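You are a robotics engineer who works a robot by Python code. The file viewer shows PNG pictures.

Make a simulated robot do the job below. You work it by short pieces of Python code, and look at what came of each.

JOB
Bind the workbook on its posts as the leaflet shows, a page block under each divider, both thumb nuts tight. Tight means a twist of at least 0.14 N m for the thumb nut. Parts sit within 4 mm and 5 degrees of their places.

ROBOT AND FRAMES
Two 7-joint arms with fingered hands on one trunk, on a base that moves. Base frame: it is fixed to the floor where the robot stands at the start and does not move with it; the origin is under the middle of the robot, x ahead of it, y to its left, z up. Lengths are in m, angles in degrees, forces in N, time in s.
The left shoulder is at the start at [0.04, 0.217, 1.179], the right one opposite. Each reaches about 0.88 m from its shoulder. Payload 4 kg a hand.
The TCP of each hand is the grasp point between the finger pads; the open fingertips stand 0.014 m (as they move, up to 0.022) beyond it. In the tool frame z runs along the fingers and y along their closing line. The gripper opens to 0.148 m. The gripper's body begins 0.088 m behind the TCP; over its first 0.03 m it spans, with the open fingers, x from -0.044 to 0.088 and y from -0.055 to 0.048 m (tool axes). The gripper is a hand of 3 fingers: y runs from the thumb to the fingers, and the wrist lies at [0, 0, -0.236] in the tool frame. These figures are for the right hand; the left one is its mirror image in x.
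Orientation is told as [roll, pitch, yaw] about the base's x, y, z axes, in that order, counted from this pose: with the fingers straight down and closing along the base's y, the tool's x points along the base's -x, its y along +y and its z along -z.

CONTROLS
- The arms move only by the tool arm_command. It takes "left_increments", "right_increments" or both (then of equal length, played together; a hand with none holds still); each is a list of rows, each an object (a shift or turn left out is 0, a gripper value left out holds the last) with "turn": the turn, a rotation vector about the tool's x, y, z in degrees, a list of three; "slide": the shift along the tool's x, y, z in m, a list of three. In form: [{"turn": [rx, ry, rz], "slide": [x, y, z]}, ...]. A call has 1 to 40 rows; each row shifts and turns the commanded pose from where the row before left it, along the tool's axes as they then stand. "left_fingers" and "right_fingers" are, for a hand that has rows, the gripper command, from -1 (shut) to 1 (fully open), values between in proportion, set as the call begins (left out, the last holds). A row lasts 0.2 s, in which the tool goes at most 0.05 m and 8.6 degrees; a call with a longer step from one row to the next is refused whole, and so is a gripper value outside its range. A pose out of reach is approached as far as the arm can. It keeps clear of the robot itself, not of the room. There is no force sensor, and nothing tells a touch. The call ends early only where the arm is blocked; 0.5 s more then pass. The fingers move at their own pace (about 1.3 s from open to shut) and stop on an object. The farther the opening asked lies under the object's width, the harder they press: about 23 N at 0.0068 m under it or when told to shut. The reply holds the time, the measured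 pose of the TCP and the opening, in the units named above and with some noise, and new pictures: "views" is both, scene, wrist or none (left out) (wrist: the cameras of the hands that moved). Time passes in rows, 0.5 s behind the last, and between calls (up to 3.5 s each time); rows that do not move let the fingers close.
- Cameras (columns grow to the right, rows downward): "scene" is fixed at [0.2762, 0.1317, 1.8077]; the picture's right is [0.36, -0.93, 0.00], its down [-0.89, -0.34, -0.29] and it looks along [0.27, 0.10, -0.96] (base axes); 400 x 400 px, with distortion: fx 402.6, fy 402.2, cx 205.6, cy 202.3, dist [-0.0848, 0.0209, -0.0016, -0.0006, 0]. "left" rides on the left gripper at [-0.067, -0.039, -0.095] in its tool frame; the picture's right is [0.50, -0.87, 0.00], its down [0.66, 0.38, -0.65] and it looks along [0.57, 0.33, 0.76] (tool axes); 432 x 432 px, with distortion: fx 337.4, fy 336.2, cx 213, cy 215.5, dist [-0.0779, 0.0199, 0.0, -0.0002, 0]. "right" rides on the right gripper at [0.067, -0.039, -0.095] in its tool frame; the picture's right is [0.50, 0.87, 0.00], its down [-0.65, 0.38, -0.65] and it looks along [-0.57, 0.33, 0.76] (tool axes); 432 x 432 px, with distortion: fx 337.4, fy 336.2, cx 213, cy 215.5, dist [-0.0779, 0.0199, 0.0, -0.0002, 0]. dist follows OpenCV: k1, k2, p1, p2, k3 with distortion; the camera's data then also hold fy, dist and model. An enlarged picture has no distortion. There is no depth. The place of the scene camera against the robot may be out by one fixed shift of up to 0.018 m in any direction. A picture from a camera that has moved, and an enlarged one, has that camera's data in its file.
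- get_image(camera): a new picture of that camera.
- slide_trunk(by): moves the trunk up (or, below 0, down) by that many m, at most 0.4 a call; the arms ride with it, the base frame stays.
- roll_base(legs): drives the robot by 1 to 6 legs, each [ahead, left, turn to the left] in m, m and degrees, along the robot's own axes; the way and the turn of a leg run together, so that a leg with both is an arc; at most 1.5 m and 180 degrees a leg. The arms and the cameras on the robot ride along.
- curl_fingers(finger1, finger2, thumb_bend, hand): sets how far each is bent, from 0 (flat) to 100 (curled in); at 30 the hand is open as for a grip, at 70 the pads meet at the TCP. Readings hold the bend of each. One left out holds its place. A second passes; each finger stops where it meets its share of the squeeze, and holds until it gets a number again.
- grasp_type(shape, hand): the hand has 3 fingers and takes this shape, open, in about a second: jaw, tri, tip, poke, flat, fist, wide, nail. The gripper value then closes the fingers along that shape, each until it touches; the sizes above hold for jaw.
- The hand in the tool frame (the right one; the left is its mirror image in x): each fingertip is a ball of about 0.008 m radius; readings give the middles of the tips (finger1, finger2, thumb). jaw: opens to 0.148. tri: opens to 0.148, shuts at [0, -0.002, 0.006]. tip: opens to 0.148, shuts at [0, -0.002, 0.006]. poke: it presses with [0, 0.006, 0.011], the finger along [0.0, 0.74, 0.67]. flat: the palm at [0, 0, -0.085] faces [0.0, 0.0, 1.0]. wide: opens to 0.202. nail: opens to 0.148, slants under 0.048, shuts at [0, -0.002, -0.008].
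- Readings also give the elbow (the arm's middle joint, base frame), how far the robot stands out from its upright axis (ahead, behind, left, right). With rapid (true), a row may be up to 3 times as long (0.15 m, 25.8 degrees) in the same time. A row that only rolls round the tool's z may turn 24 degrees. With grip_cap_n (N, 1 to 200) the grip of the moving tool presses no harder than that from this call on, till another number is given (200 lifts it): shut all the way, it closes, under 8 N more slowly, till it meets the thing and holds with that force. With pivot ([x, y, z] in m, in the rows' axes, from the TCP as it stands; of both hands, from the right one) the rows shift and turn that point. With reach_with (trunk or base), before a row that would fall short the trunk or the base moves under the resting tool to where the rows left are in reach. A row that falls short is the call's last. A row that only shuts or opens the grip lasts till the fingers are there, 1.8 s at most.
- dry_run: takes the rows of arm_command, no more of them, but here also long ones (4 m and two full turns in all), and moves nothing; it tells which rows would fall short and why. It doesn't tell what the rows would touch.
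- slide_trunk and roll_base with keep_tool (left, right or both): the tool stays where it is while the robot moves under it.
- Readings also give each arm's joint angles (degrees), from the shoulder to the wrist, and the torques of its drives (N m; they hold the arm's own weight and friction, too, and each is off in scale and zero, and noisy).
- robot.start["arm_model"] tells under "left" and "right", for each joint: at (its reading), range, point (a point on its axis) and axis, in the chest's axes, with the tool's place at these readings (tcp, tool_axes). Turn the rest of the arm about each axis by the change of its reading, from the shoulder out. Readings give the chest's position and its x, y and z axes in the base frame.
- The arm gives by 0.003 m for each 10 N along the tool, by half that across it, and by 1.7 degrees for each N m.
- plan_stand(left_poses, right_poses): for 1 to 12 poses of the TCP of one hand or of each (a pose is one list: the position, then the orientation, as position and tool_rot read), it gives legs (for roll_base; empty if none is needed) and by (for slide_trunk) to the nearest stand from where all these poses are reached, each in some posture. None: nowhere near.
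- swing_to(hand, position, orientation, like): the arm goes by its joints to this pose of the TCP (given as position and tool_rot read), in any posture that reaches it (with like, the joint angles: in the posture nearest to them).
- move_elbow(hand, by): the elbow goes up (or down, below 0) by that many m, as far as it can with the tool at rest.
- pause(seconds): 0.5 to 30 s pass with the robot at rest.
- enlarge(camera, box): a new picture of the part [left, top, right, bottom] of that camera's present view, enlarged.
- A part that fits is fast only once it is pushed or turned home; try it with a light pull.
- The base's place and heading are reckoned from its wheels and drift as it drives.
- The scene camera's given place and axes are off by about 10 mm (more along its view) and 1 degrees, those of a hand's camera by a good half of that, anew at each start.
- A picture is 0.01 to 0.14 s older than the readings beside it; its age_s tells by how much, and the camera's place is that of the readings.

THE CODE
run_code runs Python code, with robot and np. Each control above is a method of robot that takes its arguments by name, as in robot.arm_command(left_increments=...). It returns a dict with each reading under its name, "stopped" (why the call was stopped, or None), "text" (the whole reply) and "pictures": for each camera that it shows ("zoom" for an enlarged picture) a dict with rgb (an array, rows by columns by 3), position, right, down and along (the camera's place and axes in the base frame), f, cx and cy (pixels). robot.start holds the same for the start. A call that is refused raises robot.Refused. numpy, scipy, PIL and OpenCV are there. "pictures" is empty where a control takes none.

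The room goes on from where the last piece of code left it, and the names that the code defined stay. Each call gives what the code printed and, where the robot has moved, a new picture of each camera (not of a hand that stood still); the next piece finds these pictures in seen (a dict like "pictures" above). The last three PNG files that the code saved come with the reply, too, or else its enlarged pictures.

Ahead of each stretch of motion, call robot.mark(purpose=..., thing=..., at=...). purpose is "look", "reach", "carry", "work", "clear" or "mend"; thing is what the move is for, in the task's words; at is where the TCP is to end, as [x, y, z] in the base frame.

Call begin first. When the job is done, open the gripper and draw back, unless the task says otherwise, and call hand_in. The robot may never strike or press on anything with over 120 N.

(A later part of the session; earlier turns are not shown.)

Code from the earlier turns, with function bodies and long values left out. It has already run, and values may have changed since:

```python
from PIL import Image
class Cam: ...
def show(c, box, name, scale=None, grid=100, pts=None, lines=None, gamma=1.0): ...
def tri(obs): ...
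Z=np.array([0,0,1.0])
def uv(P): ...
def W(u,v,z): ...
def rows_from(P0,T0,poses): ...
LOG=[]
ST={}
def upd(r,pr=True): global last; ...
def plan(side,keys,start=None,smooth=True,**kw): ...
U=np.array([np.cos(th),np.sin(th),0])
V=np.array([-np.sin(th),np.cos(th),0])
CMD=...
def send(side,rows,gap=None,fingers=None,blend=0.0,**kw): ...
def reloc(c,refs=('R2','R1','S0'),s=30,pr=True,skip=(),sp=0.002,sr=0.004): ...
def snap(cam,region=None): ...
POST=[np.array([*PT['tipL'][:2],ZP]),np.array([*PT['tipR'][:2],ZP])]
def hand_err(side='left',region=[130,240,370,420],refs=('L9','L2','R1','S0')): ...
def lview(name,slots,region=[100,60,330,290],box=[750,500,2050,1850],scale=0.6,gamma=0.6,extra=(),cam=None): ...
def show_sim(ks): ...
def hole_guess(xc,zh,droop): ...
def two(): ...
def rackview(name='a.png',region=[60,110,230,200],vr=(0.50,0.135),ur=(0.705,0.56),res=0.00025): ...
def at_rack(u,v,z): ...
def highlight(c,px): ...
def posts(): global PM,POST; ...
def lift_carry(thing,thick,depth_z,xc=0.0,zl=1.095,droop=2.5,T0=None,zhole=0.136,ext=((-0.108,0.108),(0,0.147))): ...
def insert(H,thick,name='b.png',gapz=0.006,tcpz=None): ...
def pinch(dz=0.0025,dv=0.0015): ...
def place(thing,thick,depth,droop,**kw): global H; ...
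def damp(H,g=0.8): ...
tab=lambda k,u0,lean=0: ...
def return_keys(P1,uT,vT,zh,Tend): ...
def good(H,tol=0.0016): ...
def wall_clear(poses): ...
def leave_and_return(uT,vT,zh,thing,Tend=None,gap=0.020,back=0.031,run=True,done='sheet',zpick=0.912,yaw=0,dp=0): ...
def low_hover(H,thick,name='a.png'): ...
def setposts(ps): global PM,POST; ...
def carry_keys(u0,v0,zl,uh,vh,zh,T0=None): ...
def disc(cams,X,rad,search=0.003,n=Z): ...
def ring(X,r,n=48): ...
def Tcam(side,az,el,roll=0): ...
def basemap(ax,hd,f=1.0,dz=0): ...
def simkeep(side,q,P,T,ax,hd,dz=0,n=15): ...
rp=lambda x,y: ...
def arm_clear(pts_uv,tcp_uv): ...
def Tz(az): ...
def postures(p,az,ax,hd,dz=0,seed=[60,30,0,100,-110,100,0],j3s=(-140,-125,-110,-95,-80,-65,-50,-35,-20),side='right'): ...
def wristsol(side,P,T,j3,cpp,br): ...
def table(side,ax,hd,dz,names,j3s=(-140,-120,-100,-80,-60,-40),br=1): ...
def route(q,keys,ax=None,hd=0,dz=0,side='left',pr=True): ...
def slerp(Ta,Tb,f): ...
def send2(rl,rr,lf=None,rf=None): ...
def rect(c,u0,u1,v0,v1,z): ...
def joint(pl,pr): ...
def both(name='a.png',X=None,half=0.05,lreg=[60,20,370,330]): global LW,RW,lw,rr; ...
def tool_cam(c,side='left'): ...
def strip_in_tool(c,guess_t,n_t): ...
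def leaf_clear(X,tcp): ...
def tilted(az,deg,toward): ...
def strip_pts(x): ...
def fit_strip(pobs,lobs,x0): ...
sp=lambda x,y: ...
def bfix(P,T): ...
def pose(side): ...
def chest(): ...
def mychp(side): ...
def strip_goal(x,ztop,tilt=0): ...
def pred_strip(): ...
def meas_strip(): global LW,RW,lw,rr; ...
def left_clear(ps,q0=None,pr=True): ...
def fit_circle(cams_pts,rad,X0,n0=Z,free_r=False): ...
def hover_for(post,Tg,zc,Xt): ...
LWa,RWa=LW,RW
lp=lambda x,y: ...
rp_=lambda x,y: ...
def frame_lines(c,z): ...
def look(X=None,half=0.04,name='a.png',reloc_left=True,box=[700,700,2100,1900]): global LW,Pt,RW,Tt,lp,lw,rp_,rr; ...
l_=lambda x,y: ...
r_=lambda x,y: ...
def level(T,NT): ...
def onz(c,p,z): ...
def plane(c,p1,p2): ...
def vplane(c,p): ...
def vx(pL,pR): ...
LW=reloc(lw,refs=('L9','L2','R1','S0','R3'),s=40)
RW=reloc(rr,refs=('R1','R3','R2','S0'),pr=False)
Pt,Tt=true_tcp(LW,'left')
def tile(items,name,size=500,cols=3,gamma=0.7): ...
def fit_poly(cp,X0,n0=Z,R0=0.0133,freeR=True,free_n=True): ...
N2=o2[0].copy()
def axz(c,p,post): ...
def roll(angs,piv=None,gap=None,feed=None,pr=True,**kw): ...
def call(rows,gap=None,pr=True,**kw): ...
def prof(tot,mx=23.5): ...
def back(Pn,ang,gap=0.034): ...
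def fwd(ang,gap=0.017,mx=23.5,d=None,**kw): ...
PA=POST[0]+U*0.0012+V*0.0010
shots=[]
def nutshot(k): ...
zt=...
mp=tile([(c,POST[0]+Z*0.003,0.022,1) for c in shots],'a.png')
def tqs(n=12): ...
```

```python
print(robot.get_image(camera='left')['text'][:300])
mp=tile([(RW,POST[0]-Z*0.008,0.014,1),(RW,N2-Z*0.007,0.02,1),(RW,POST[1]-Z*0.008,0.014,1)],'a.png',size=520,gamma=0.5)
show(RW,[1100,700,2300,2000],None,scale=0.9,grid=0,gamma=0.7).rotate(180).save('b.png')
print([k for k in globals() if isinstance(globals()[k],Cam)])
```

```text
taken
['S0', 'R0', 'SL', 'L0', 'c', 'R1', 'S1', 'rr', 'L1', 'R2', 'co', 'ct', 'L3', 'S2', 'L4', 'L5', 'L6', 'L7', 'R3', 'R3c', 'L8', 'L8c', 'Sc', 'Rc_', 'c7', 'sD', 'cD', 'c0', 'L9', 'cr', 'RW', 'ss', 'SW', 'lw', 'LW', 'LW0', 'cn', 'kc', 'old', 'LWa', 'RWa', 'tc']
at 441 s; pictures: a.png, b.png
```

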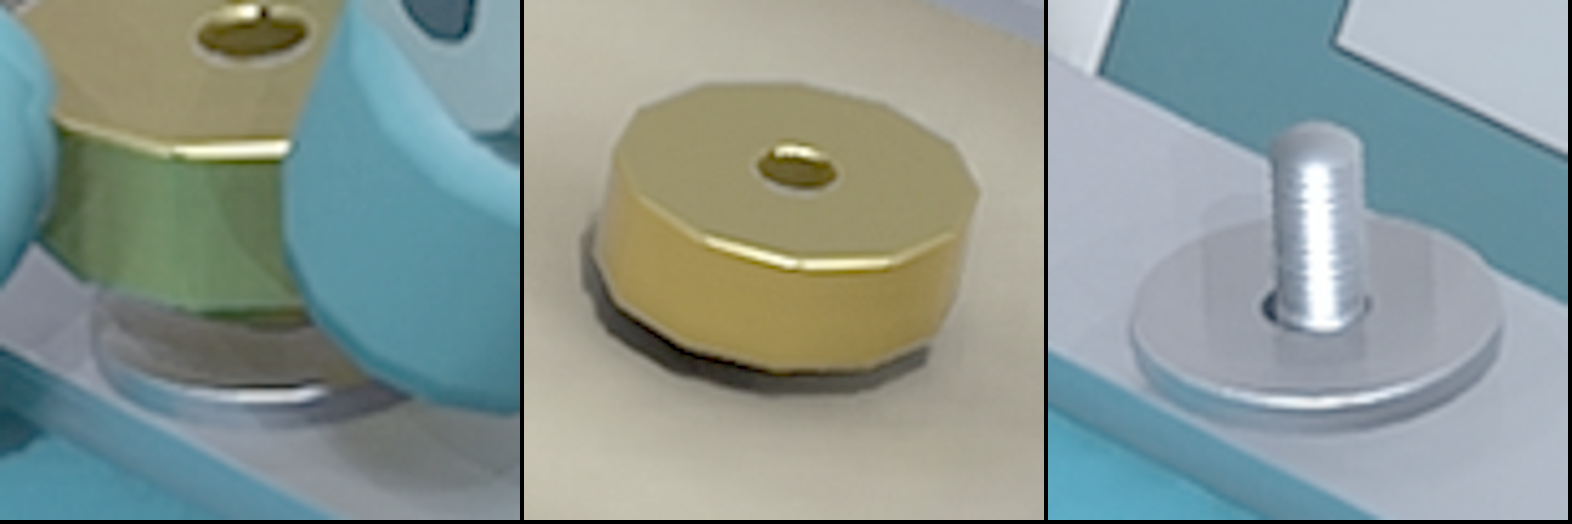

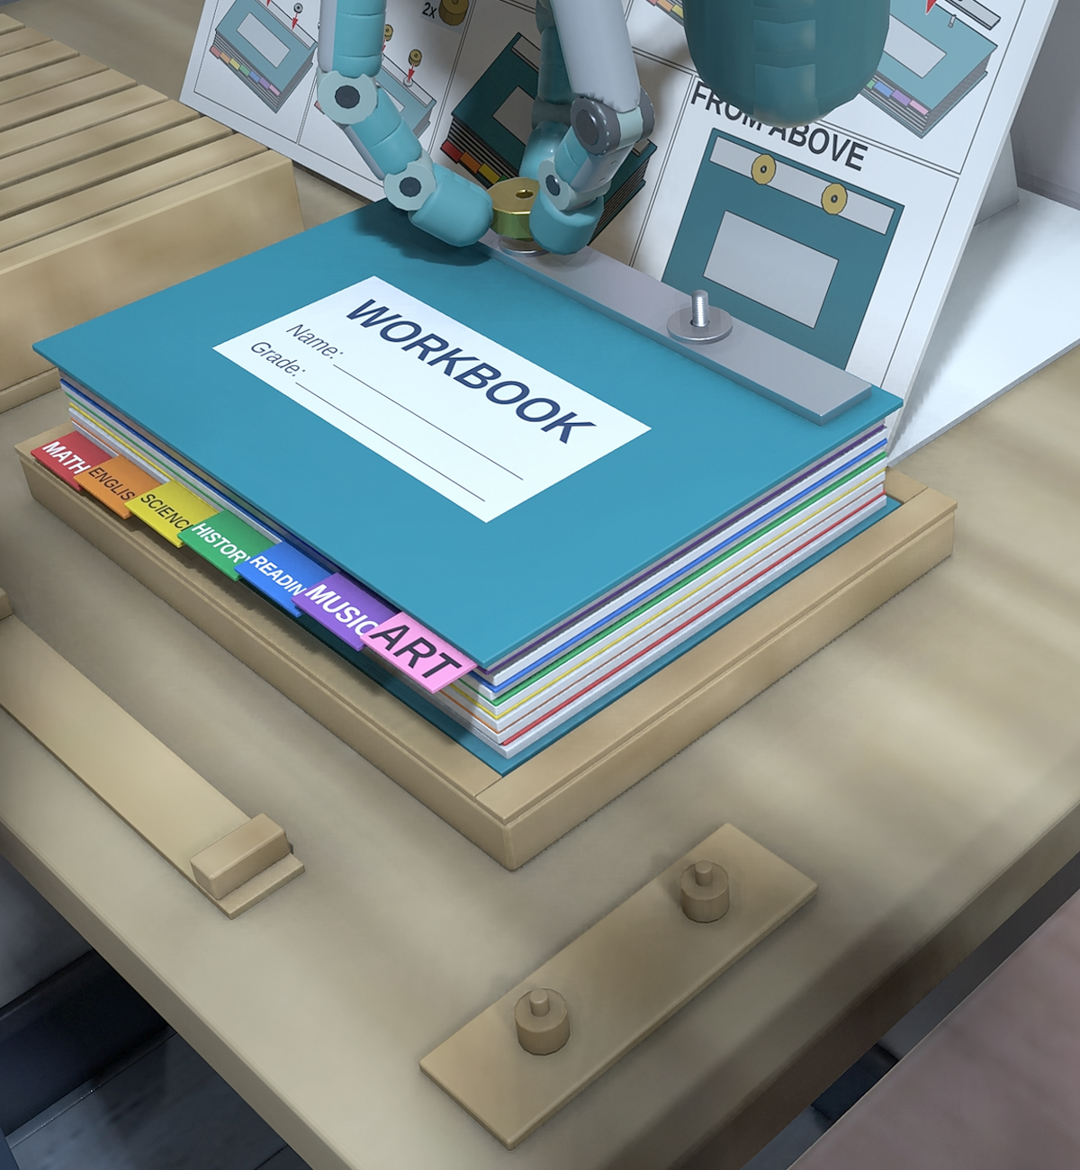

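```python
q=RW.proj(POST[0]-Z*0.008); print(q)
x0,y0=int(q[0]/6)-10,int(q[1]/6)-10
ims=[robot.enlarge(camera='right',box=[x0,y0,x0+20,y0+20])['pictures']['zoom'] for i in range(8)]
A=np.mean([i['rgb'].astype(float) for i in ims],0); print(A.shape,ims[0]['f'],ims[0]['cx'],ims[0]['cy'])
lo,hi=np.percentile(A,1),np.percentile(A,80)
im=Image.fromarray((255*np.clip((A-lo)/(hi-lo),0,1)**0.8).astype(np.uint8)).resize((864,864),Image.BICUBIC).rotate(180)
im.save('a.png')
```

```text
[1716.4792 1744.8531]
(432, 432, 3) 4977.6 -869.8 -895.9
at 441 s; pictures: a.png
```

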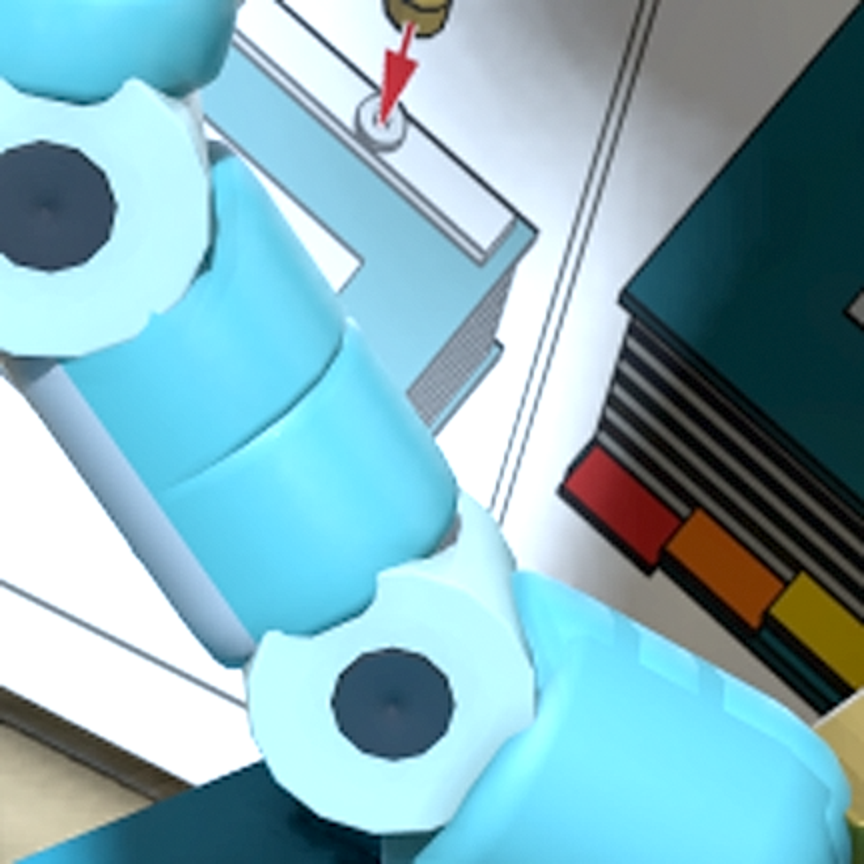

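```python
def zbox(c,X,half=14):
    # box in raw pixels of the right camera round the point X
    p=c.R.T@(X-c.pos); x,y=p[0]/p[2],p[1]/p[2]; r2=x*x+y*y; k=1-0.0779*r2+0.0199*r2*r2
    u,v=213+337.4*x*k,215.5+336.2*y*k
    return [int(u)-half,int(v)-half,int(u)+half,int(v)+half]
def zavg(cam,c,X,half=14,n=8):
    b=zbox(c,X,half); ims=[robot.enlarge(camera=cam,box=b)['pictures']['zoom'] for i in range(n)]
    return np.mean([i['rgb'].astype(float) for i in ims],0),ims[0]
A,inf=zavg('right',RW,POST[0]-Z*0.008,half=12); print(inf['f'],inf['cx'],inf['cy'])
lo,hi=np.percentile(A,0.5),np.percentile(A,75)
im=Image.fromarray((255*np.clip((A-lo)/(hi-lo),0,1)**0.8).astype(np.uint8)).resize((864,864),Image.BICUBIC).rotate(180)
M=Image.new('RGB',(1600,864)); M.paste(im,(0,0))
M.paste(show(RW,[1750,1870,1950,2060],None,scale=3.6,grid=0,gamma=0.7).rotate(180),(870,0))
M.save('a.png')
show(RWa,[1550,1780,1950,2060],None,scale=3.5,grid=0,gamma=0.7).rotate(180).save('b.png')
```

```text
4977.6 -570.0 -639.8
at 441 s; pictures: a.png, b.png
```

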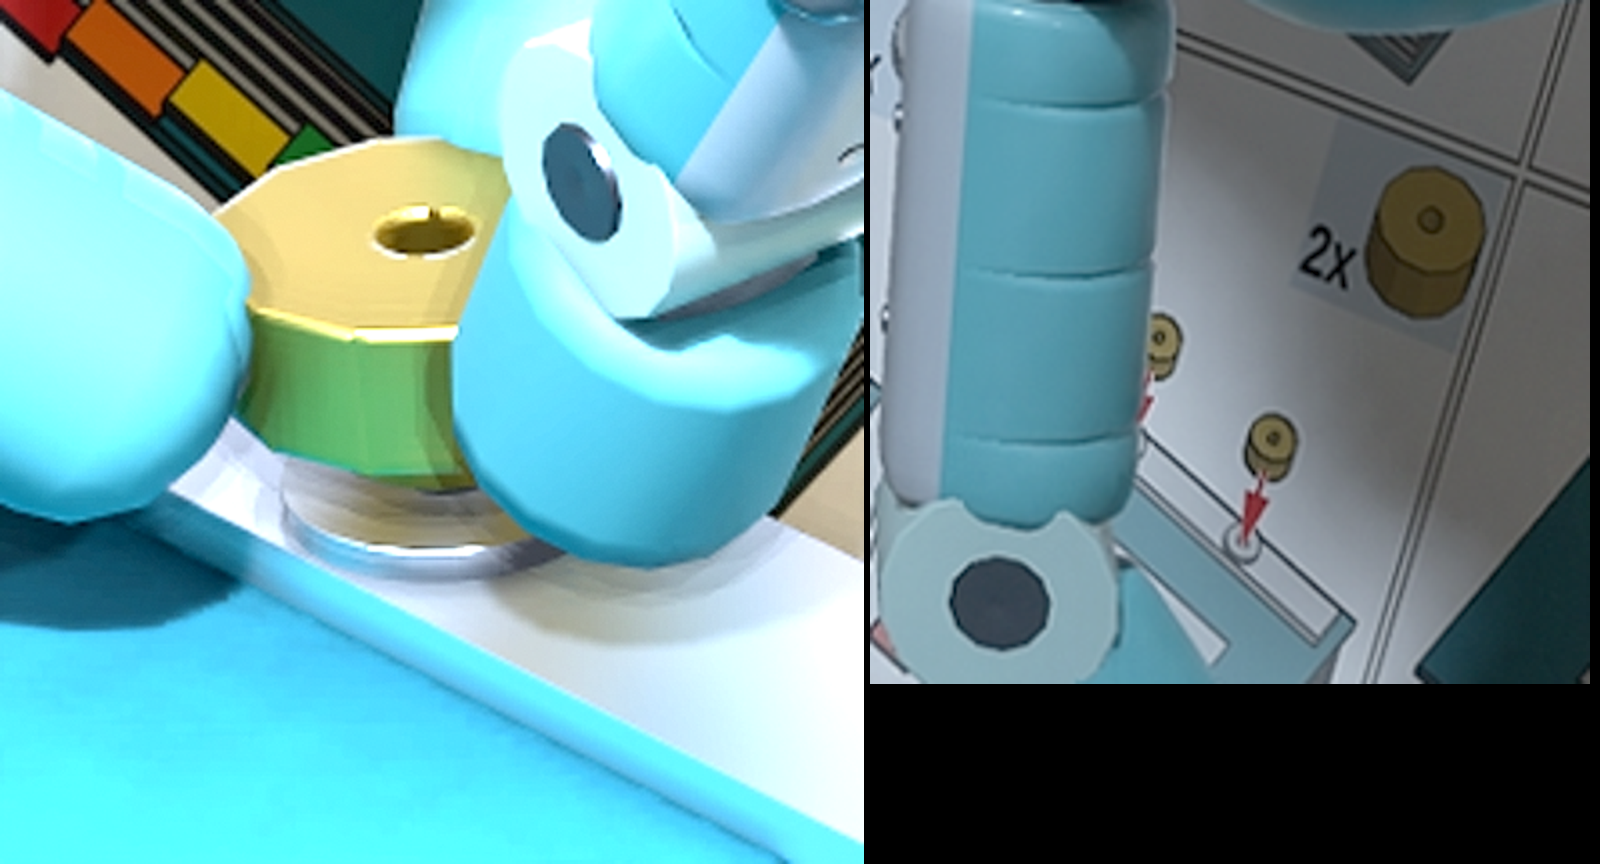

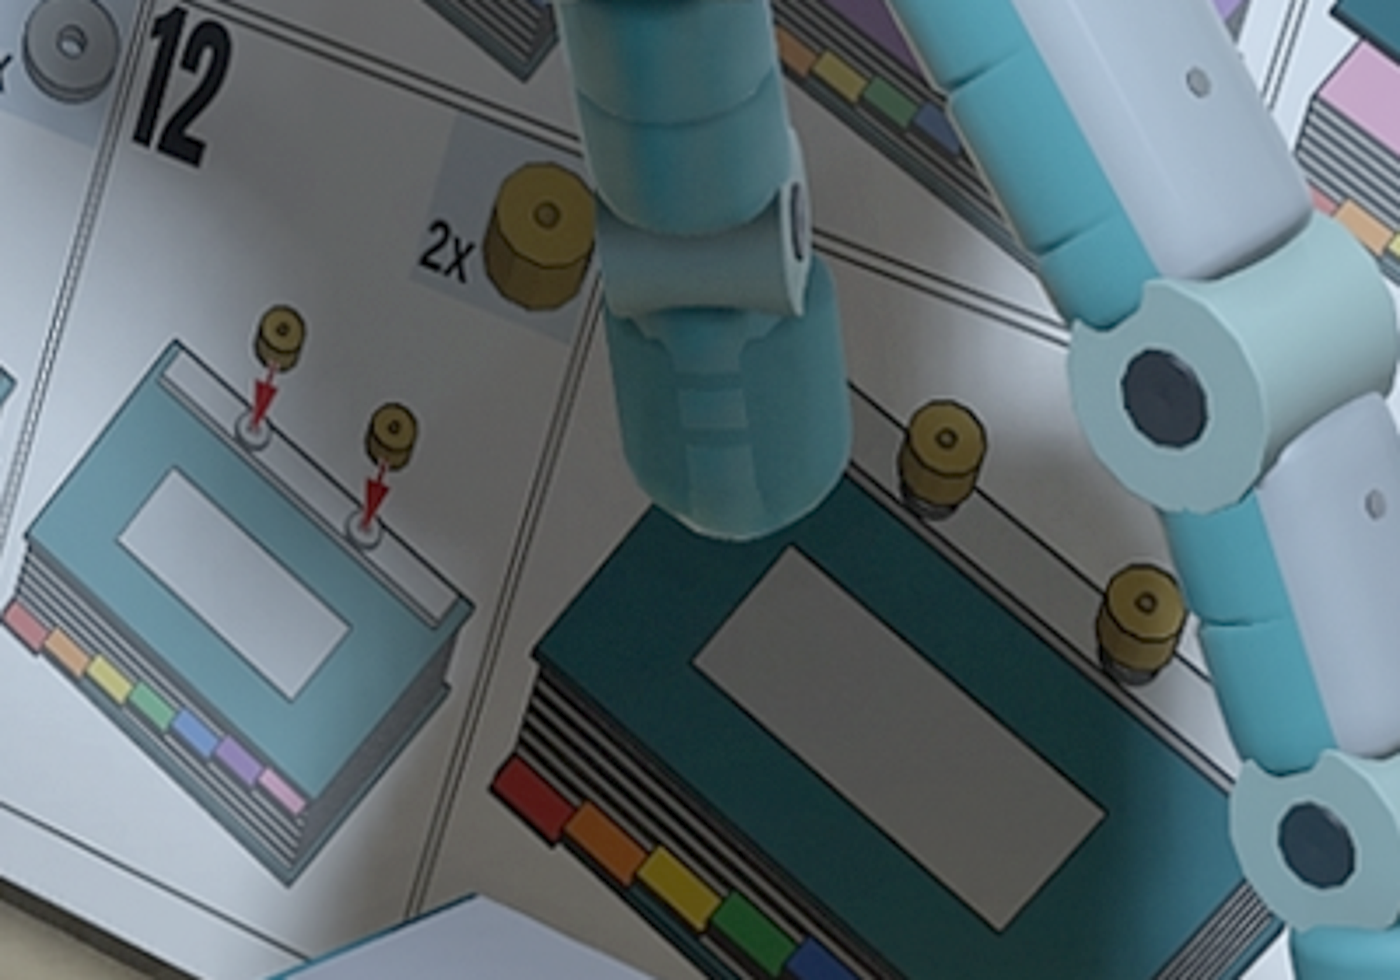

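```python
def tqs(n=3):
    out=[]
    for i in range(n):
        r=robot.pause(seconds=0.5); upd(r,False); out.append(r['left_joint torques']+[r['left_joint angles'][6]])
    out=np.array(out); print('j7 tq',out[:,6],'mean',out.mean(0).round(3)); return out
o=tqs(3)
h=[(l['t'],l['left_joint angles'][6],l['left_joint torques'][6],l['right_joint torques'][6]) for l in LOG[-45:] if 'left_joint torques' in l]
print(np.array(h))
print(np.std([x[3] for x in h]),np.mean([x[3] for x in h]))
```

```text
j7 tq [-0.14 -0.2  -0.12] mean [   6.89     8.557    4.073    2.57     0.31     0.29    -0.153 -164.6  ]
[[ 346.2    66.6    -0.01   -0.08]
 [ 347.6    66.5    -0.01   -0.07]
 [ 349.     70.2     0.     -0.09]
 [ 353.1    76.9     0.07   -0.1 ]
 [ 354.4    96.      0.02   -0.09]
 [ 355.3    95.9    -0.01   -0.08]
 [ 357.3    95.6     0.     -0.09]
 [ 359.5   102.4    -0.09   -0.1 ]
 [ 360.2   102.2    -0.02   -0.06]
 [ 360.7   102.1    -0.09   -0.09]
 [ 362.1   102.     -0.06   -0.07]
 [ 363.2   102.5    -0.05   -0.08]
 [ 364.9    79.1    -0.01   -0.08]
 [ 366.3    78.1    -0.01   -0.09]
 [ 368.3    79.5    -0.01   -0.08]
 [ 371.4   103.9     0.05   -0.09]
 [ 372.4   102.7    -0.08   -0.08]
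 [ 374.1   102.5     0.02   -0.08]
 [ 375.3   103.4     0.03   -0.08]
 [ 378.7    80.8    -0.03   -0.06]
 [ 380.1    81.1     0.07   -0.08]
 [ 381.5    80.3    -0.02   -0.1 ]
 [ 383.8    81.8    -0.02   -0.08]
 [ 385.7    53.7    -0.08   -0.12]
 [ 386.6    53.8    -0.01   -0.08]
 [ 388.8    54.9    -0.06   -0.06]
 [ 390.2    55.2    -0.02   -0.09]
 [ 391.6    59.2    -0.03   -0.07]
 [ 394.7   124.8    -0.07   -0.03]
 [ 396.    124.3     0.     -0.06]
 [ 396.8   124.4    -0.01   -0.06]
 [ 397.5   124.5    -0.02   -0.1 ]
 [ 399.7     4.1    -0.08   -0.04]
 [ 402.1  -163.6    -0.09   -0.06]
 [ 406.9   165.6     0.04   -0.07]
 [ 411.8  -164.6    -0.05   -0.05]
 [ 416.6   165.9     0.03   -0.09]
 [ 421.6  -164.2    -0.02   -0.11]
 [ 426.3   165.5    -0.02   -0.1 ]
 [ 430.7  -165.     -0.07   -0.06]
 [ 436.    165.      0.05   -0.08]
 [ 440.7  -164.4    -0.25   -0.1 ]
 [ 441.2  -164.5    -0.14   -0.08]
 [ 441.7  -164.6    -0.2    -0.08]
 [ 442.2  -164.7    -0.12   -0.09]]
0.01763274171100211 -0.07955555555555557
at 442 s; pictures: scene
```

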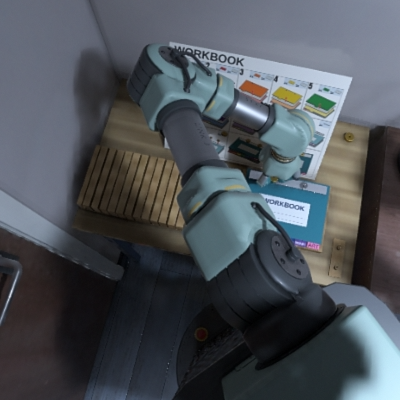

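```python
vL=[lp(*p) for p in [(375,243),(484,259),(592,408),(577,480),(238,501),(198,428)]]
C,n,ph,R=fit_poly([(LW,vL)],POST[0]+Z*0.0045,R0=0.0128,freeR=False,free_n=False)
def azof(T): y=uv(T[:,1]); return np.degrees(np.arctan2(y[1],y[0]))
az=azof(CMD['left'][1]); print('hand az',az,azof(Tt))
ang=120+((ph+15-az)%30); print('back',ang)
Xh,res=tri([(LW,lp(396,412)),(RW,rp_(1184,366))]); print('hole',uv(Xh),res)
P1=np.array([Xh[0],Xh[1],0])+U*0.0011+V*0.0009; P1[2]=0.8405
print(uv(P1),uv(CMD['left'][0]))
```

```text
C [0.6736 0.0125 0.8402] n [0. 0. 1.] phase 1.1 R 12.80 rms 0.15
hand az 86.00005440229786 86.16691992580546
back 140.08044082986447
hole [0.6737 0.0125 0.84  ] [np.float64(5.8728767734078226e-05), np.float64(5.872876773401579e-05)]
[0.6748 0.0134 0.8405] [0.6738 0.0137 0.8413]
at 442 s; pictures: none, as the robot has not moved
```

```python
P1[2]=0.8403
back(P1,ang)
look(POST[0]+Z*0.003,half=0.03,box=[950,850,1750,1650],name='b.png'); LWb,RWb=LW,RW
fwd(15,mx=6,grip_cap_n=200)
look(POST[0]+Z*0.003,half=0.03,box=[950,850,1750,1650])
```

```text
t 445.2 cmd [0.6748 0.0134 0.8403] err [ 0.9 -0.6 -0.7] [-0.2  0.2  0. ] gap 0.0337 q [41.0, 77.4, -80.2, 117.4, 81.0, -72.8, -24.9] tq [7.72, 9.82, 4.63, 2.13, 0.11, 0.08, 0.06] 
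    tips [[-0.0216, 0.0123, 0.0055], [0.0209, 0.012, 0.0046], [-0.0006, -0.0252, 0.0066]]
left reloc 12 inl 10 med px 0.43 shift uvz mm [-0.7 -1.3  0.8] deg [ 0.06 -0.18 -0.05]
true tcp [0.6753 0.0115 0.8405] true-cmd [ 0.5 -1.9  0.2]
t 447.6 cmd [0.6748 0.0134 0.8403] err [-0.7  0.7 -0.3] [ 0. -0.  0.] gap 0.022 q [41.1, 77.3, -80.4, 117.6, 80.8, -73.0, -39.5] tq [8.17, 9.24, 5.04, 2.27, -0.34, 0.16, -0.21] 
    tips [[-0.0126, 0.0115, 0.0057], [0.0161, 0.0078, 0.0049], [0.0006, -0.0166, 0.0048]]
left reloc 5 inl 5 med px 0.08 shift uvz mm [-1.1 -1.3 -0.2] deg [ 0.01 -0.1   0.02]
true tcp [0.6739 0.0122 0.8398] true-cmd [-0.9 -1.2 -0.5]
at 448 s; pictures: scene, left, b.png, a.png
```

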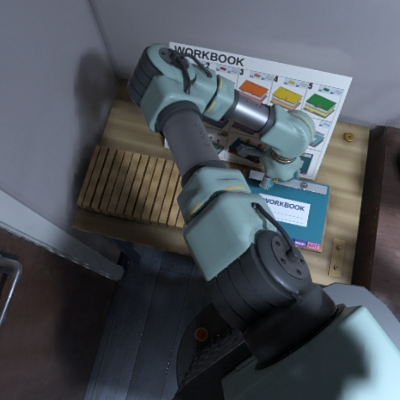

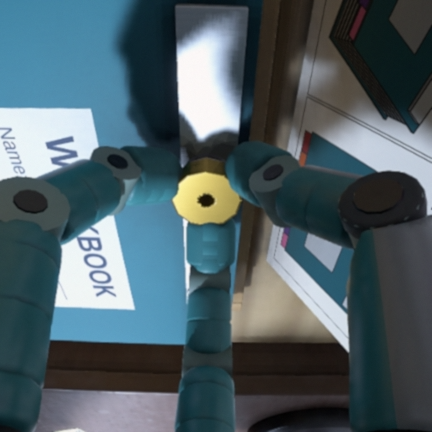

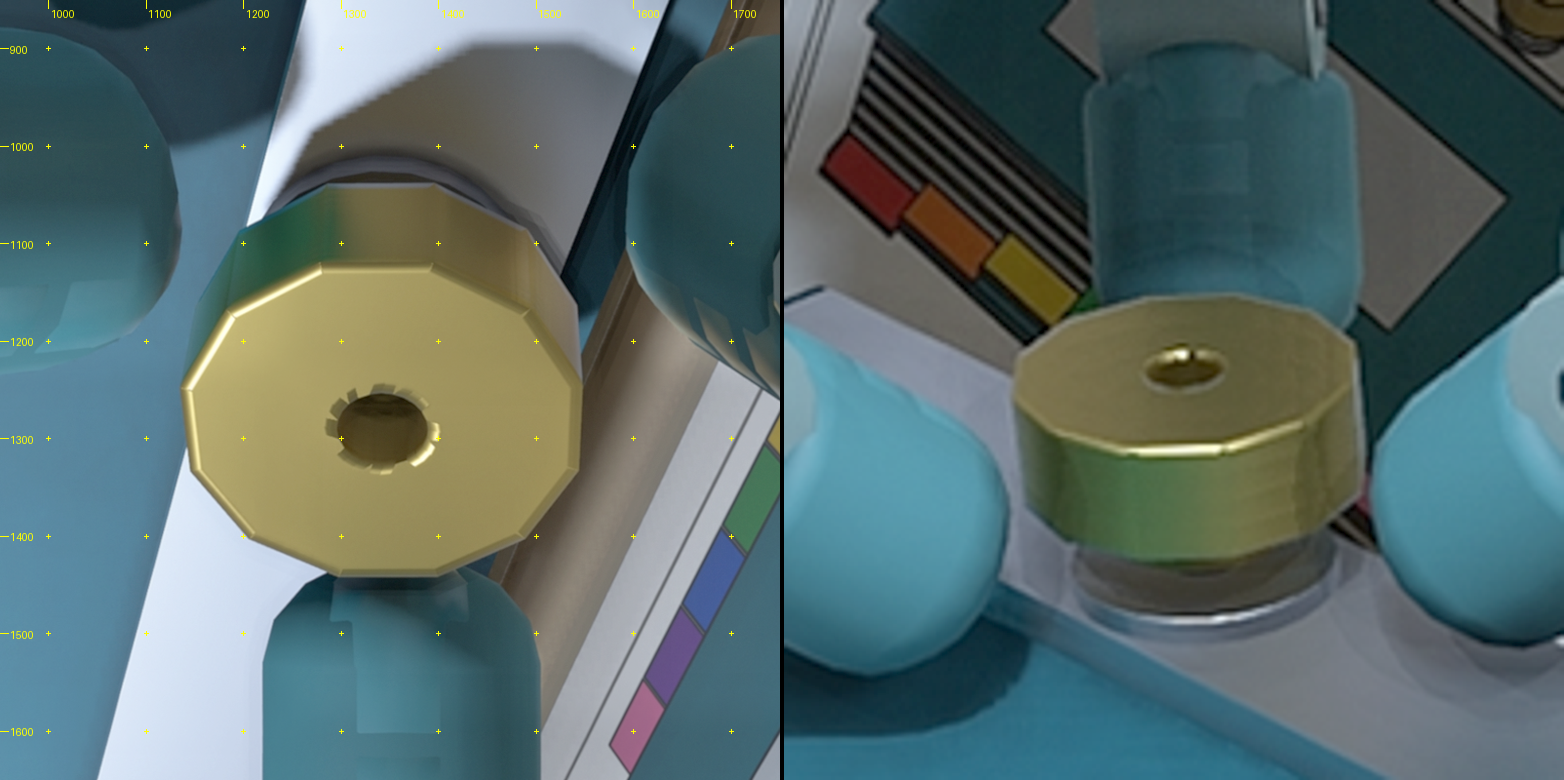

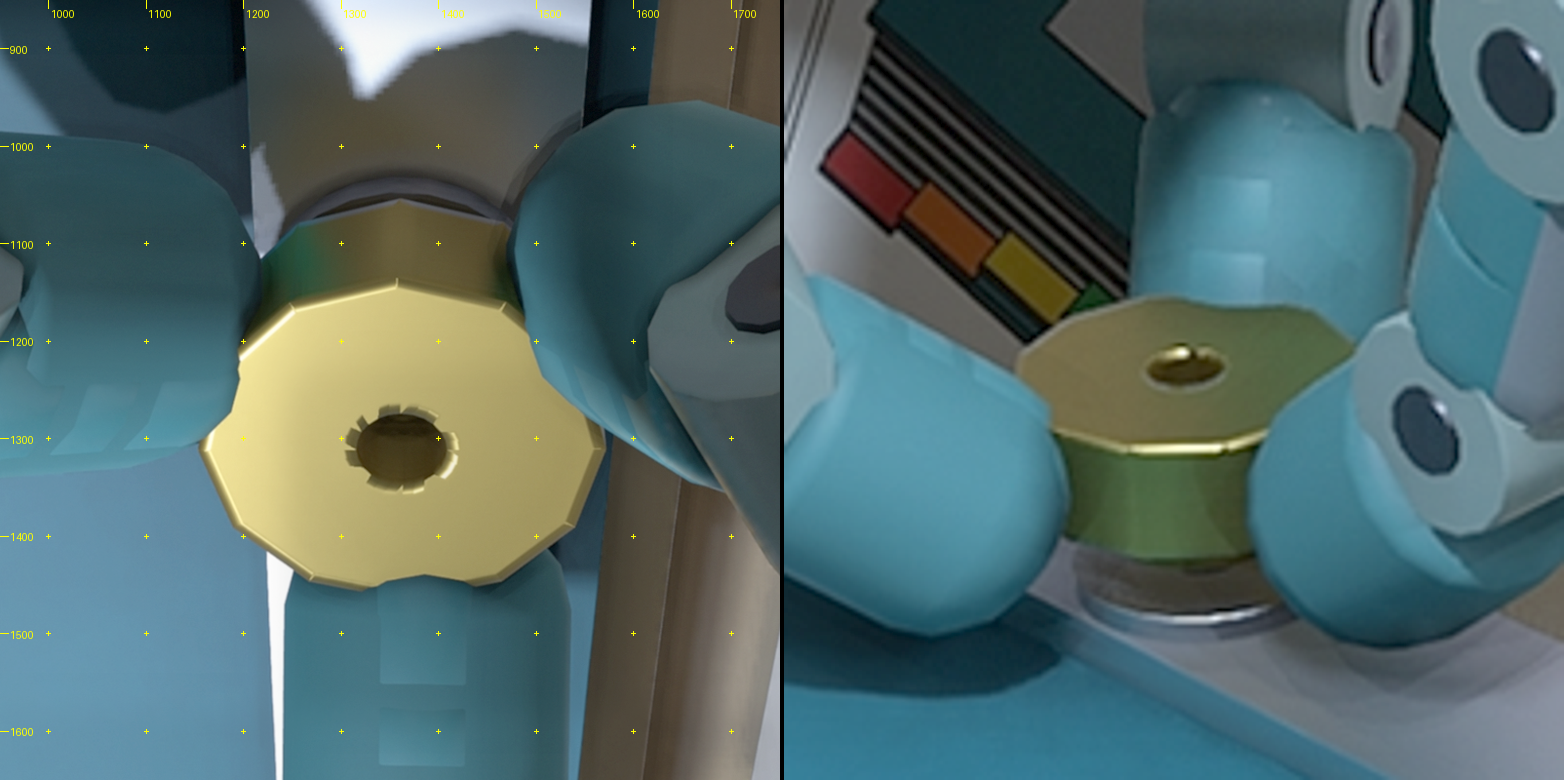

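```python
call([{'turn':[0,0,a],'slide':[0,0,0]} for a in (4,5,3)])
look(POST[0]+Z*0.003,half=0.03,box=[950,850,1750,1650])
o=tqs(1)
```

```text
t 448.9 cmd [0.6748 0.0134 0.8403] err [0.6 0.8 0.2] [-0.2  0.   0.6] gap 0.0214 q [41.1, 77.5, -80.4, 117.5, 81.0, -72.7, -51.4] tq [8.49, 8.26, 5.67, 3.37, -0.18, 0.75, -0.34] 
    tips [[-0.0158, 0.004, 0.0052], [0.0163, 0.0078, 0.0041], [-0.001, -0.0154, 0.0048]]
left reloc 7 inl 7 med px 0.37 shift uvz mm [-0.6 -1.4 -0.3] deg [-0.   -0.17 -0.06]
true tcp [0.6749 0.013  0.8402] true-cmd [ 0.1 -0.4 -0.1]
j7 tq [-0.31] mean [  8.72   7.14   5.4    3.63   0.14   0.71  -0.31 -51.5 ]
at 449 s; pictures: scene, left, a.png
```

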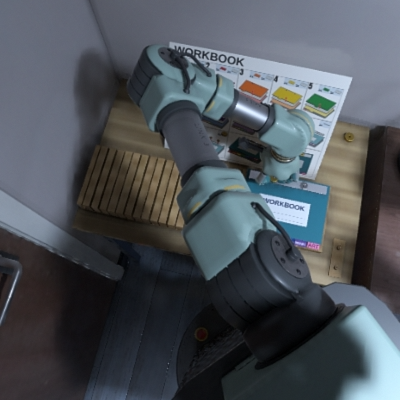

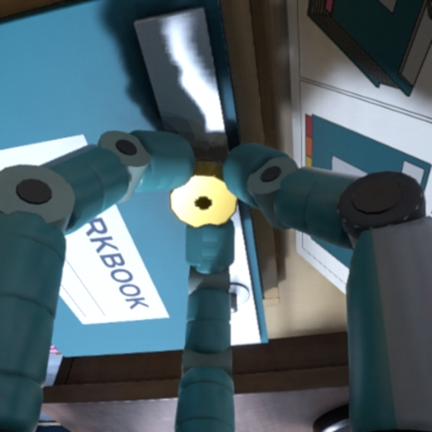

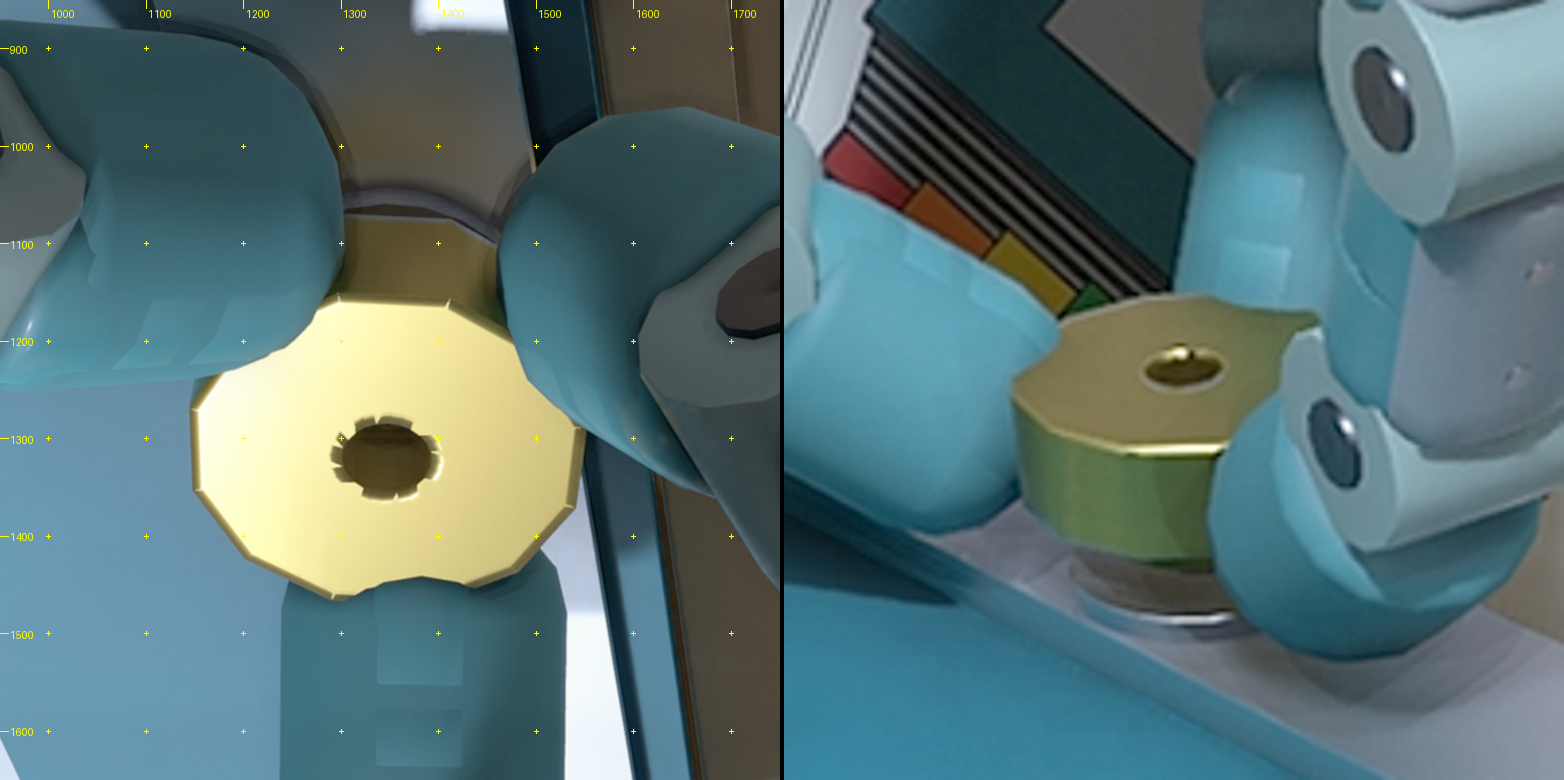

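```python
P,T=CMD['left']; az=azof(T)%360; print(az)
T2=tilted(0,5,200)
G2=np.array([N2[0],N2[1],0.7705])-U*0.0005-V*0.0002    # grip centre (tips' level)
Pg2=G2-T2[:,2]*0.006; Ph2=Pg2+Z*0.022-U*0.004-V*0.002
print(uv(Pg2))
def mk(P,T):
    keys=[(P+Z*0.022,Tz(az+6)),(W(0.672,-0.04,0.876),Tz(az+35)),(W(0.685,-0.13,0.876),Tz(az+75)),(W(0.745,-0.195,0.86),Tz(az+115)),(W(0.825,-0.195,0.828),tilted(-12,4,200)),(Ph2,T2)]
    return plan('left',keys,start=(P,T),vmax=0.035,wmax=8.2,ramp=2.5)
rows,ps=mk(P,T); print(len(rows)); print(np.array([list(uv(p))+[azof(t)] for p,t in ps]).round(3))
o=left_clear(ps+[(Pg2,T2)]); print(np.round([x[0] for x in o[::4]]))
print([l['left_fingertips'] for l in LOG[-6:-5]])
```

```text
199.08049523216232
[ 0.8654 -0.179   0.7765]
23
[[   0.675    0.013    0.847 -159.422]
 [   0.675    0.013    0.862 -154.784]
 [   0.674    0.007    0.869 -146.938]
 [   0.673   -0.009    0.873 -139.092]
 [   0.672   -0.028    0.876 -131.246]
 [   0.672   -0.045    0.876 -123.4  ]
 [   0.673   -0.063    0.876 -115.554]
 [   0.675   -0.081    0.876 -107.708]
 [   0.678   -0.1      0.876  -99.862]
 [   0.682   -0.118    0.876  -92.016]
 [   0.686   -0.133    0.876  -84.169]
 [   0.693   -0.15     0.875  -76.323]
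 [   0.704   -0.167    0.872  -68.477]
 [   0.718   -0.182    0.868  -60.631]
 [   0.732   -0.192    0.864  -52.785]
 [   0.747   -0.195    0.859  -44.945]
 [   0.763   -0.195    0.854  -37.159]
 [   0.78    -0.195    0.848  -29.379]
 [   0.8     -0.195    0.84   -21.604]
 [   0.82    -0.195    0.831  -13.829]
 [   0.843   -0.19     0.815   -6.027]
 [   0.857   -0.183    0.803   -1.538]
 [   0.861   -0.181    0.798   -0.07 ]]
  leaf 0.026 cam-leaf 0.095 lamp 0.051 right hand 0.166 wall 0.016 j4 47.0 121.0 end q [ 56.  35. -75.  47.  90. -78.  78.]
[[ 42.  78. -80. 118.  82. -74. -50.]
 [ 47.  74. -78. 121.  88. -84. -15.]
 [ 52.  63. -78. 115.  93. -92.  23.]
 [ 57.  53. -79. 103.  96. -95.  53.]
 [ 59.  47. -78.  86.  96. -92.  72.]
 [ 58.  40. -76.  61.  92. -85.  84.]]
[[[-0.016, 0.0072, 0.0044], [0.0102, 0.0129, 0.0043], [-0.0001, -0.019, 0.0043]]]
at 449 s; pictures: none, as the robot has not moved
```

```python
P,T=CMD['left']
robot.mark(purpose='clear',thing='thumb nut',at=(P+Z*0.022).tolist())
send('left',[{'turn':[0,0,0],'slide':[0,0,0]}]+rows[:2],gap=0.036)
robot.mark(purpose='reach',thing='thumb nut',at=Pg2.tolist())
send('left',rows[2:])
look(N2,half=0.05,reloc_left=False,box=[500,400,2200,2100])
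mp=tile([(LW,N2,0.02,0),(RW,N2,0.022,1),(RW,POST[0]+Z*0.0,0.022,1)],'b.png')
```

```text
t 451.4 n 3 left uvz [0.6751 0.0124 0.863 ] err mm [ 0.2 -1.   0.6] deg [-0.01 -0.22 -0.02] gap 0.0372 trunk 0.036
   q [42.9, 79.1, -79.3, 120.5, 83.7, -76.0, -44.3] elb [0.632 0.263 1.232] tq [7.64, 9.24, 4.74, 1.93, 0.07, -0.08, -0.06]
   tips [[-0.0216, 0.0136, 0.0057], [0.0227, 0.013, 0.0058], [-0.0006, -0.0263, 0.005]] [60.0, 60.0, 60.0]
t 456.2 n 21 left uvz [ 0.8616 -0.1822  0.7999] err mm [ 0.2 -1.2  1.4] deg [-0.01 -0.2  -0.08] gap 0.0372 trunk 0.036
   q [56.7, 37.8, -74.3, 54.3, 89.9, -82.1, 83.6] elb [0.677 0.022 1.14 ] tq [17.91, 4.92, 4.42, 1.65, 0.04, -0.09, 0.01]
   tips [[-0.0216, 0.0136, 0.0057], [0.0227, 0.013, 0.0058], [-0.0006, -0.0263, 0.005]] [60.0, 60.0, 60.0]
true tcp [ 0.8621 -0.1822  0.7994] true-cmd [ 0.8 -1.2  1. ]
at 456 s; pictures: scene, left, a.png, b.png
```

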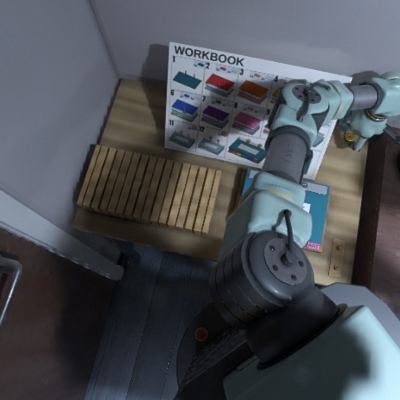

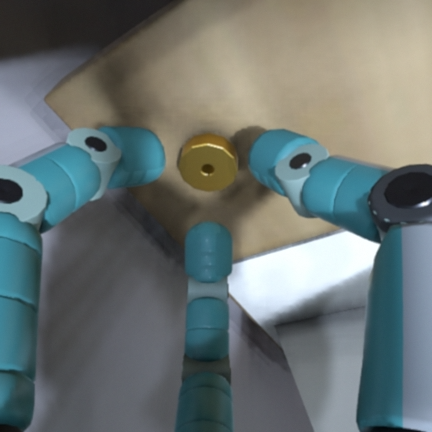

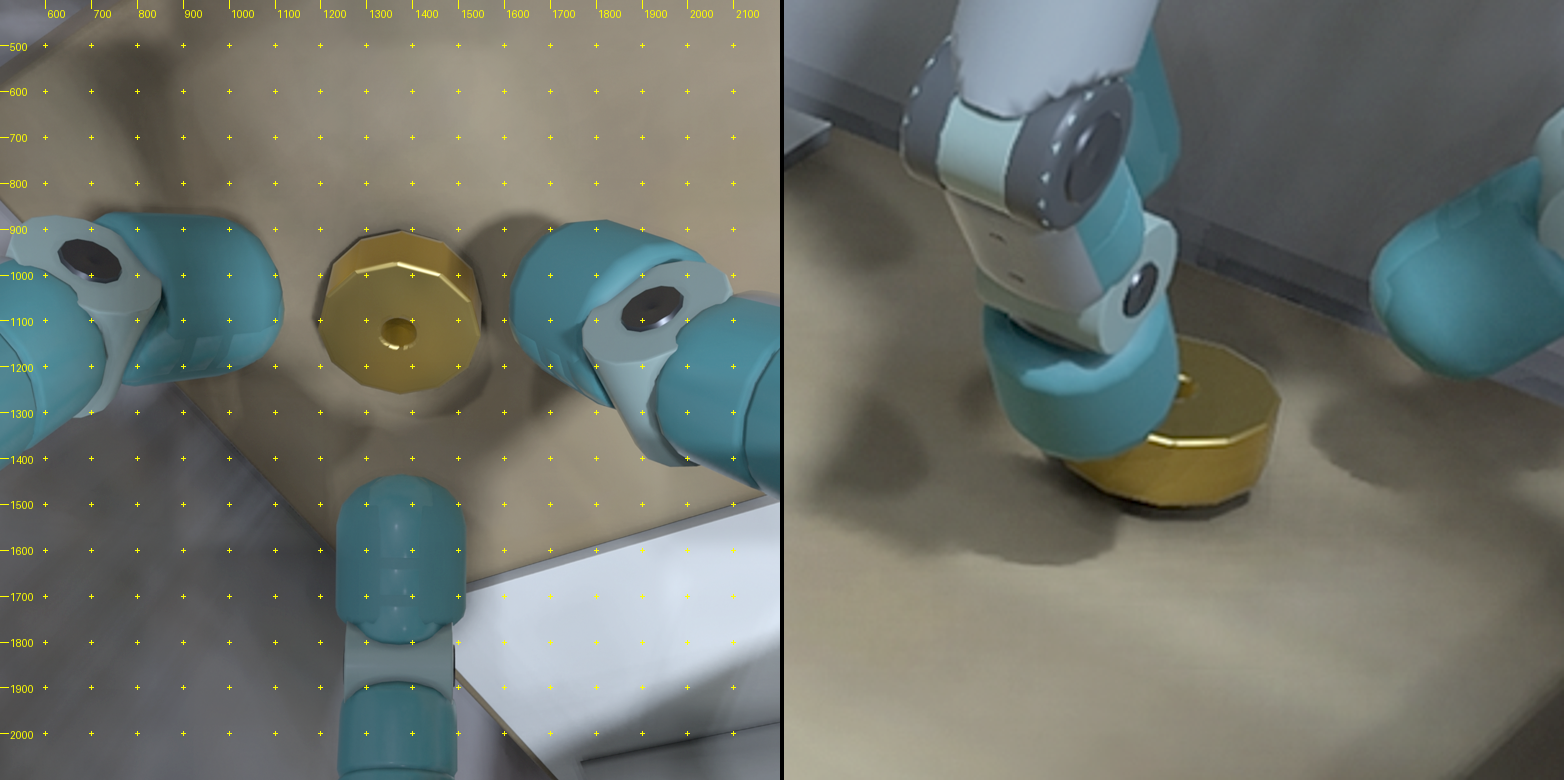

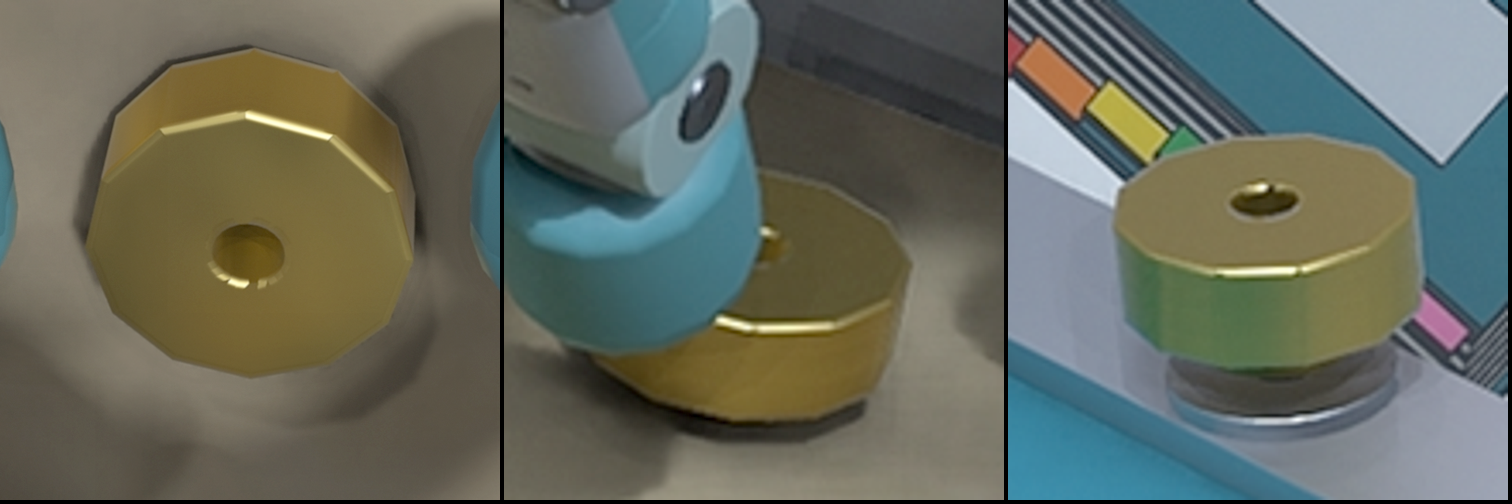

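```python
P,T=CMD['left']; Pg=Pg2-U*0.0003+V*0.0010-Z*0.0005
ps=[(P+(Pg-P)*np.array([min(1,f*1.3),min(1,f*1.3),f]),T) for f in (0.25,0.6,0.87,1.0)]
send('left',rows_from(P,T,ps))
look(N2,half=0.035,reloc_left=False,box=[800,700,1900,1800])
```

```text
t 457.4 n 4 left uvz [ 0.8646 -0.1791  0.7759] err mm [-0.5 -1.1 -0.1] deg [-0.01  0.1  -0.17] gap 0.0375 trunk 0.036
   q [55.2, 35.4, -73.6, 48.2, 88.8, -78.7, 78.7] elb [0.667 0.011 1.129] tq [17.46, 3.69, 4.02, 1.19, -0.07, 0.11, 0.0]
   tips [[-0.0216, 0.0136, 0.0057], [0.0227, 0.013, 0.0058], [-0.0006, -0.0263, 0.005]] [60.0, 60.0, 60.0]
true tcp [ 0.8647 -0.1791  0.7768] true-cmd [-0.4 -1.1  0.9]
at 457 s; pictures: scene, left, a.png
```

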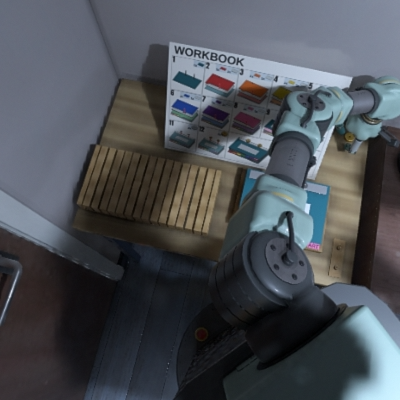

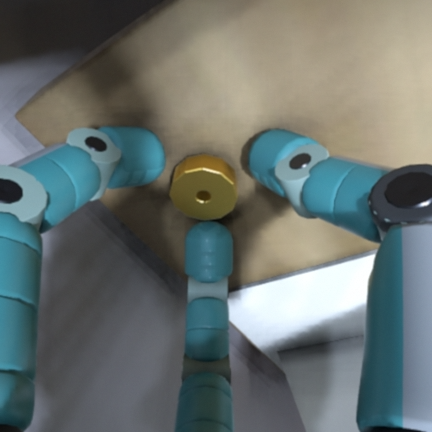

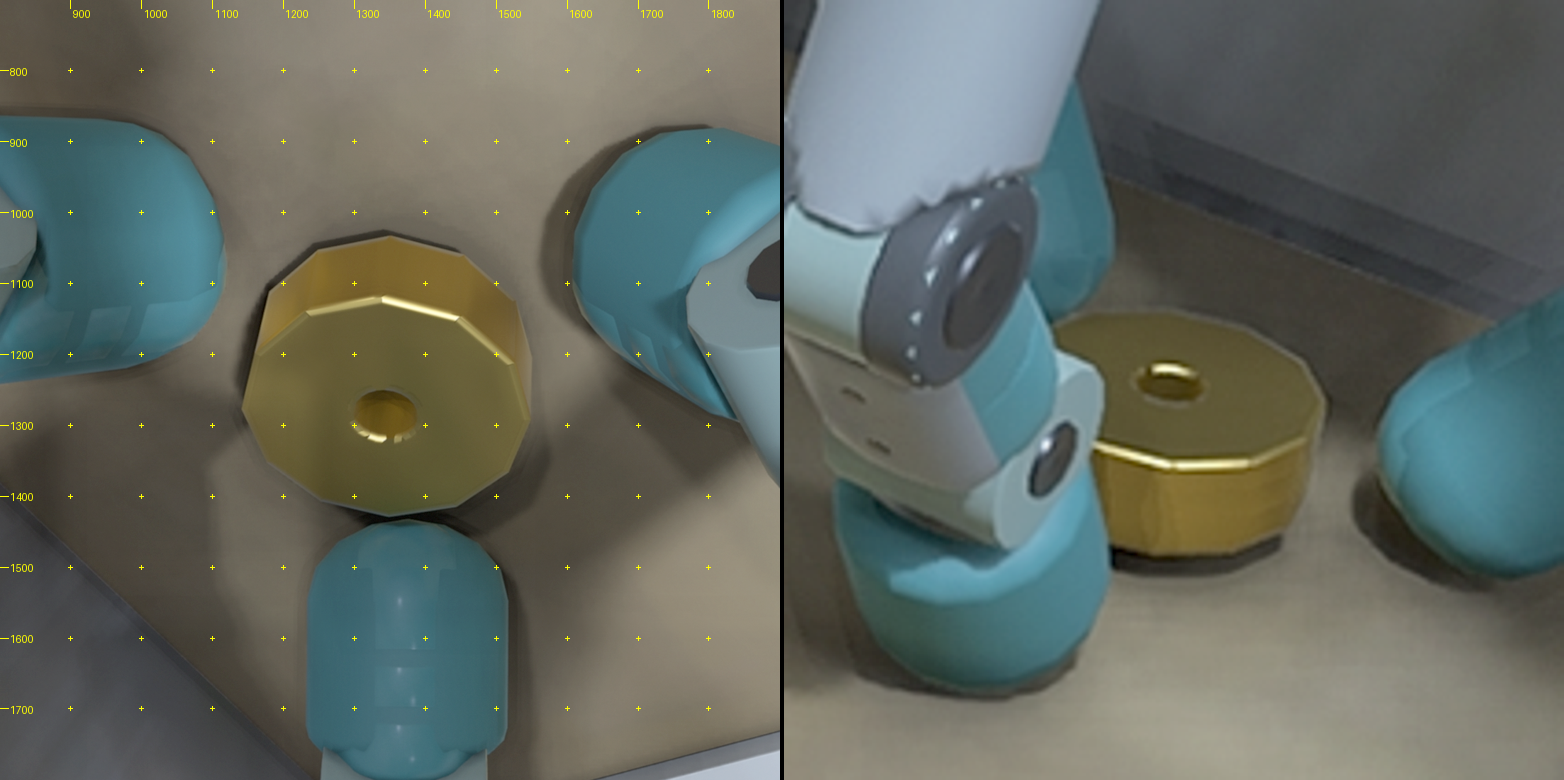

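```python
P,T=CMD['left']
send('left',rows_from(P,T,[(P+U*0.0009-V*0.0004,T)]*3),gap=0.017,grip_cap_n=13)
look(N2,half=0.035,reloc_left=False,box=[800,700,1900,1800])
```

```text
t 459.2 n 3 left uvz [ 0.8655 -0.18    0.7763] err mm [-0.5 -1.6  0.3] deg [ 0.09 -0.   -0.07] gap 0.0217 trunk 0.036
   q [55.2, 35.2, -73.5, 47.7, 88.7, -78.5, 78.4] elb [0.669 0.008 1.13 ] tq [17.76, 5.16, 3.58, 1.52, -0.09, -0.05, 0.04]
   tips [[-0.0154, 0.0092, 0.0056], [0.0154, 0.0081, 0.0052], [0.001, -0.0157, 0.0049]] [65.0, 65.0, 64.0]
true tcp [ 0.8656 -0.18    0.7758] true-cmd [-0.3 -1.6 -0.2]
at 459 s; pictures: scene, left, a.png
```

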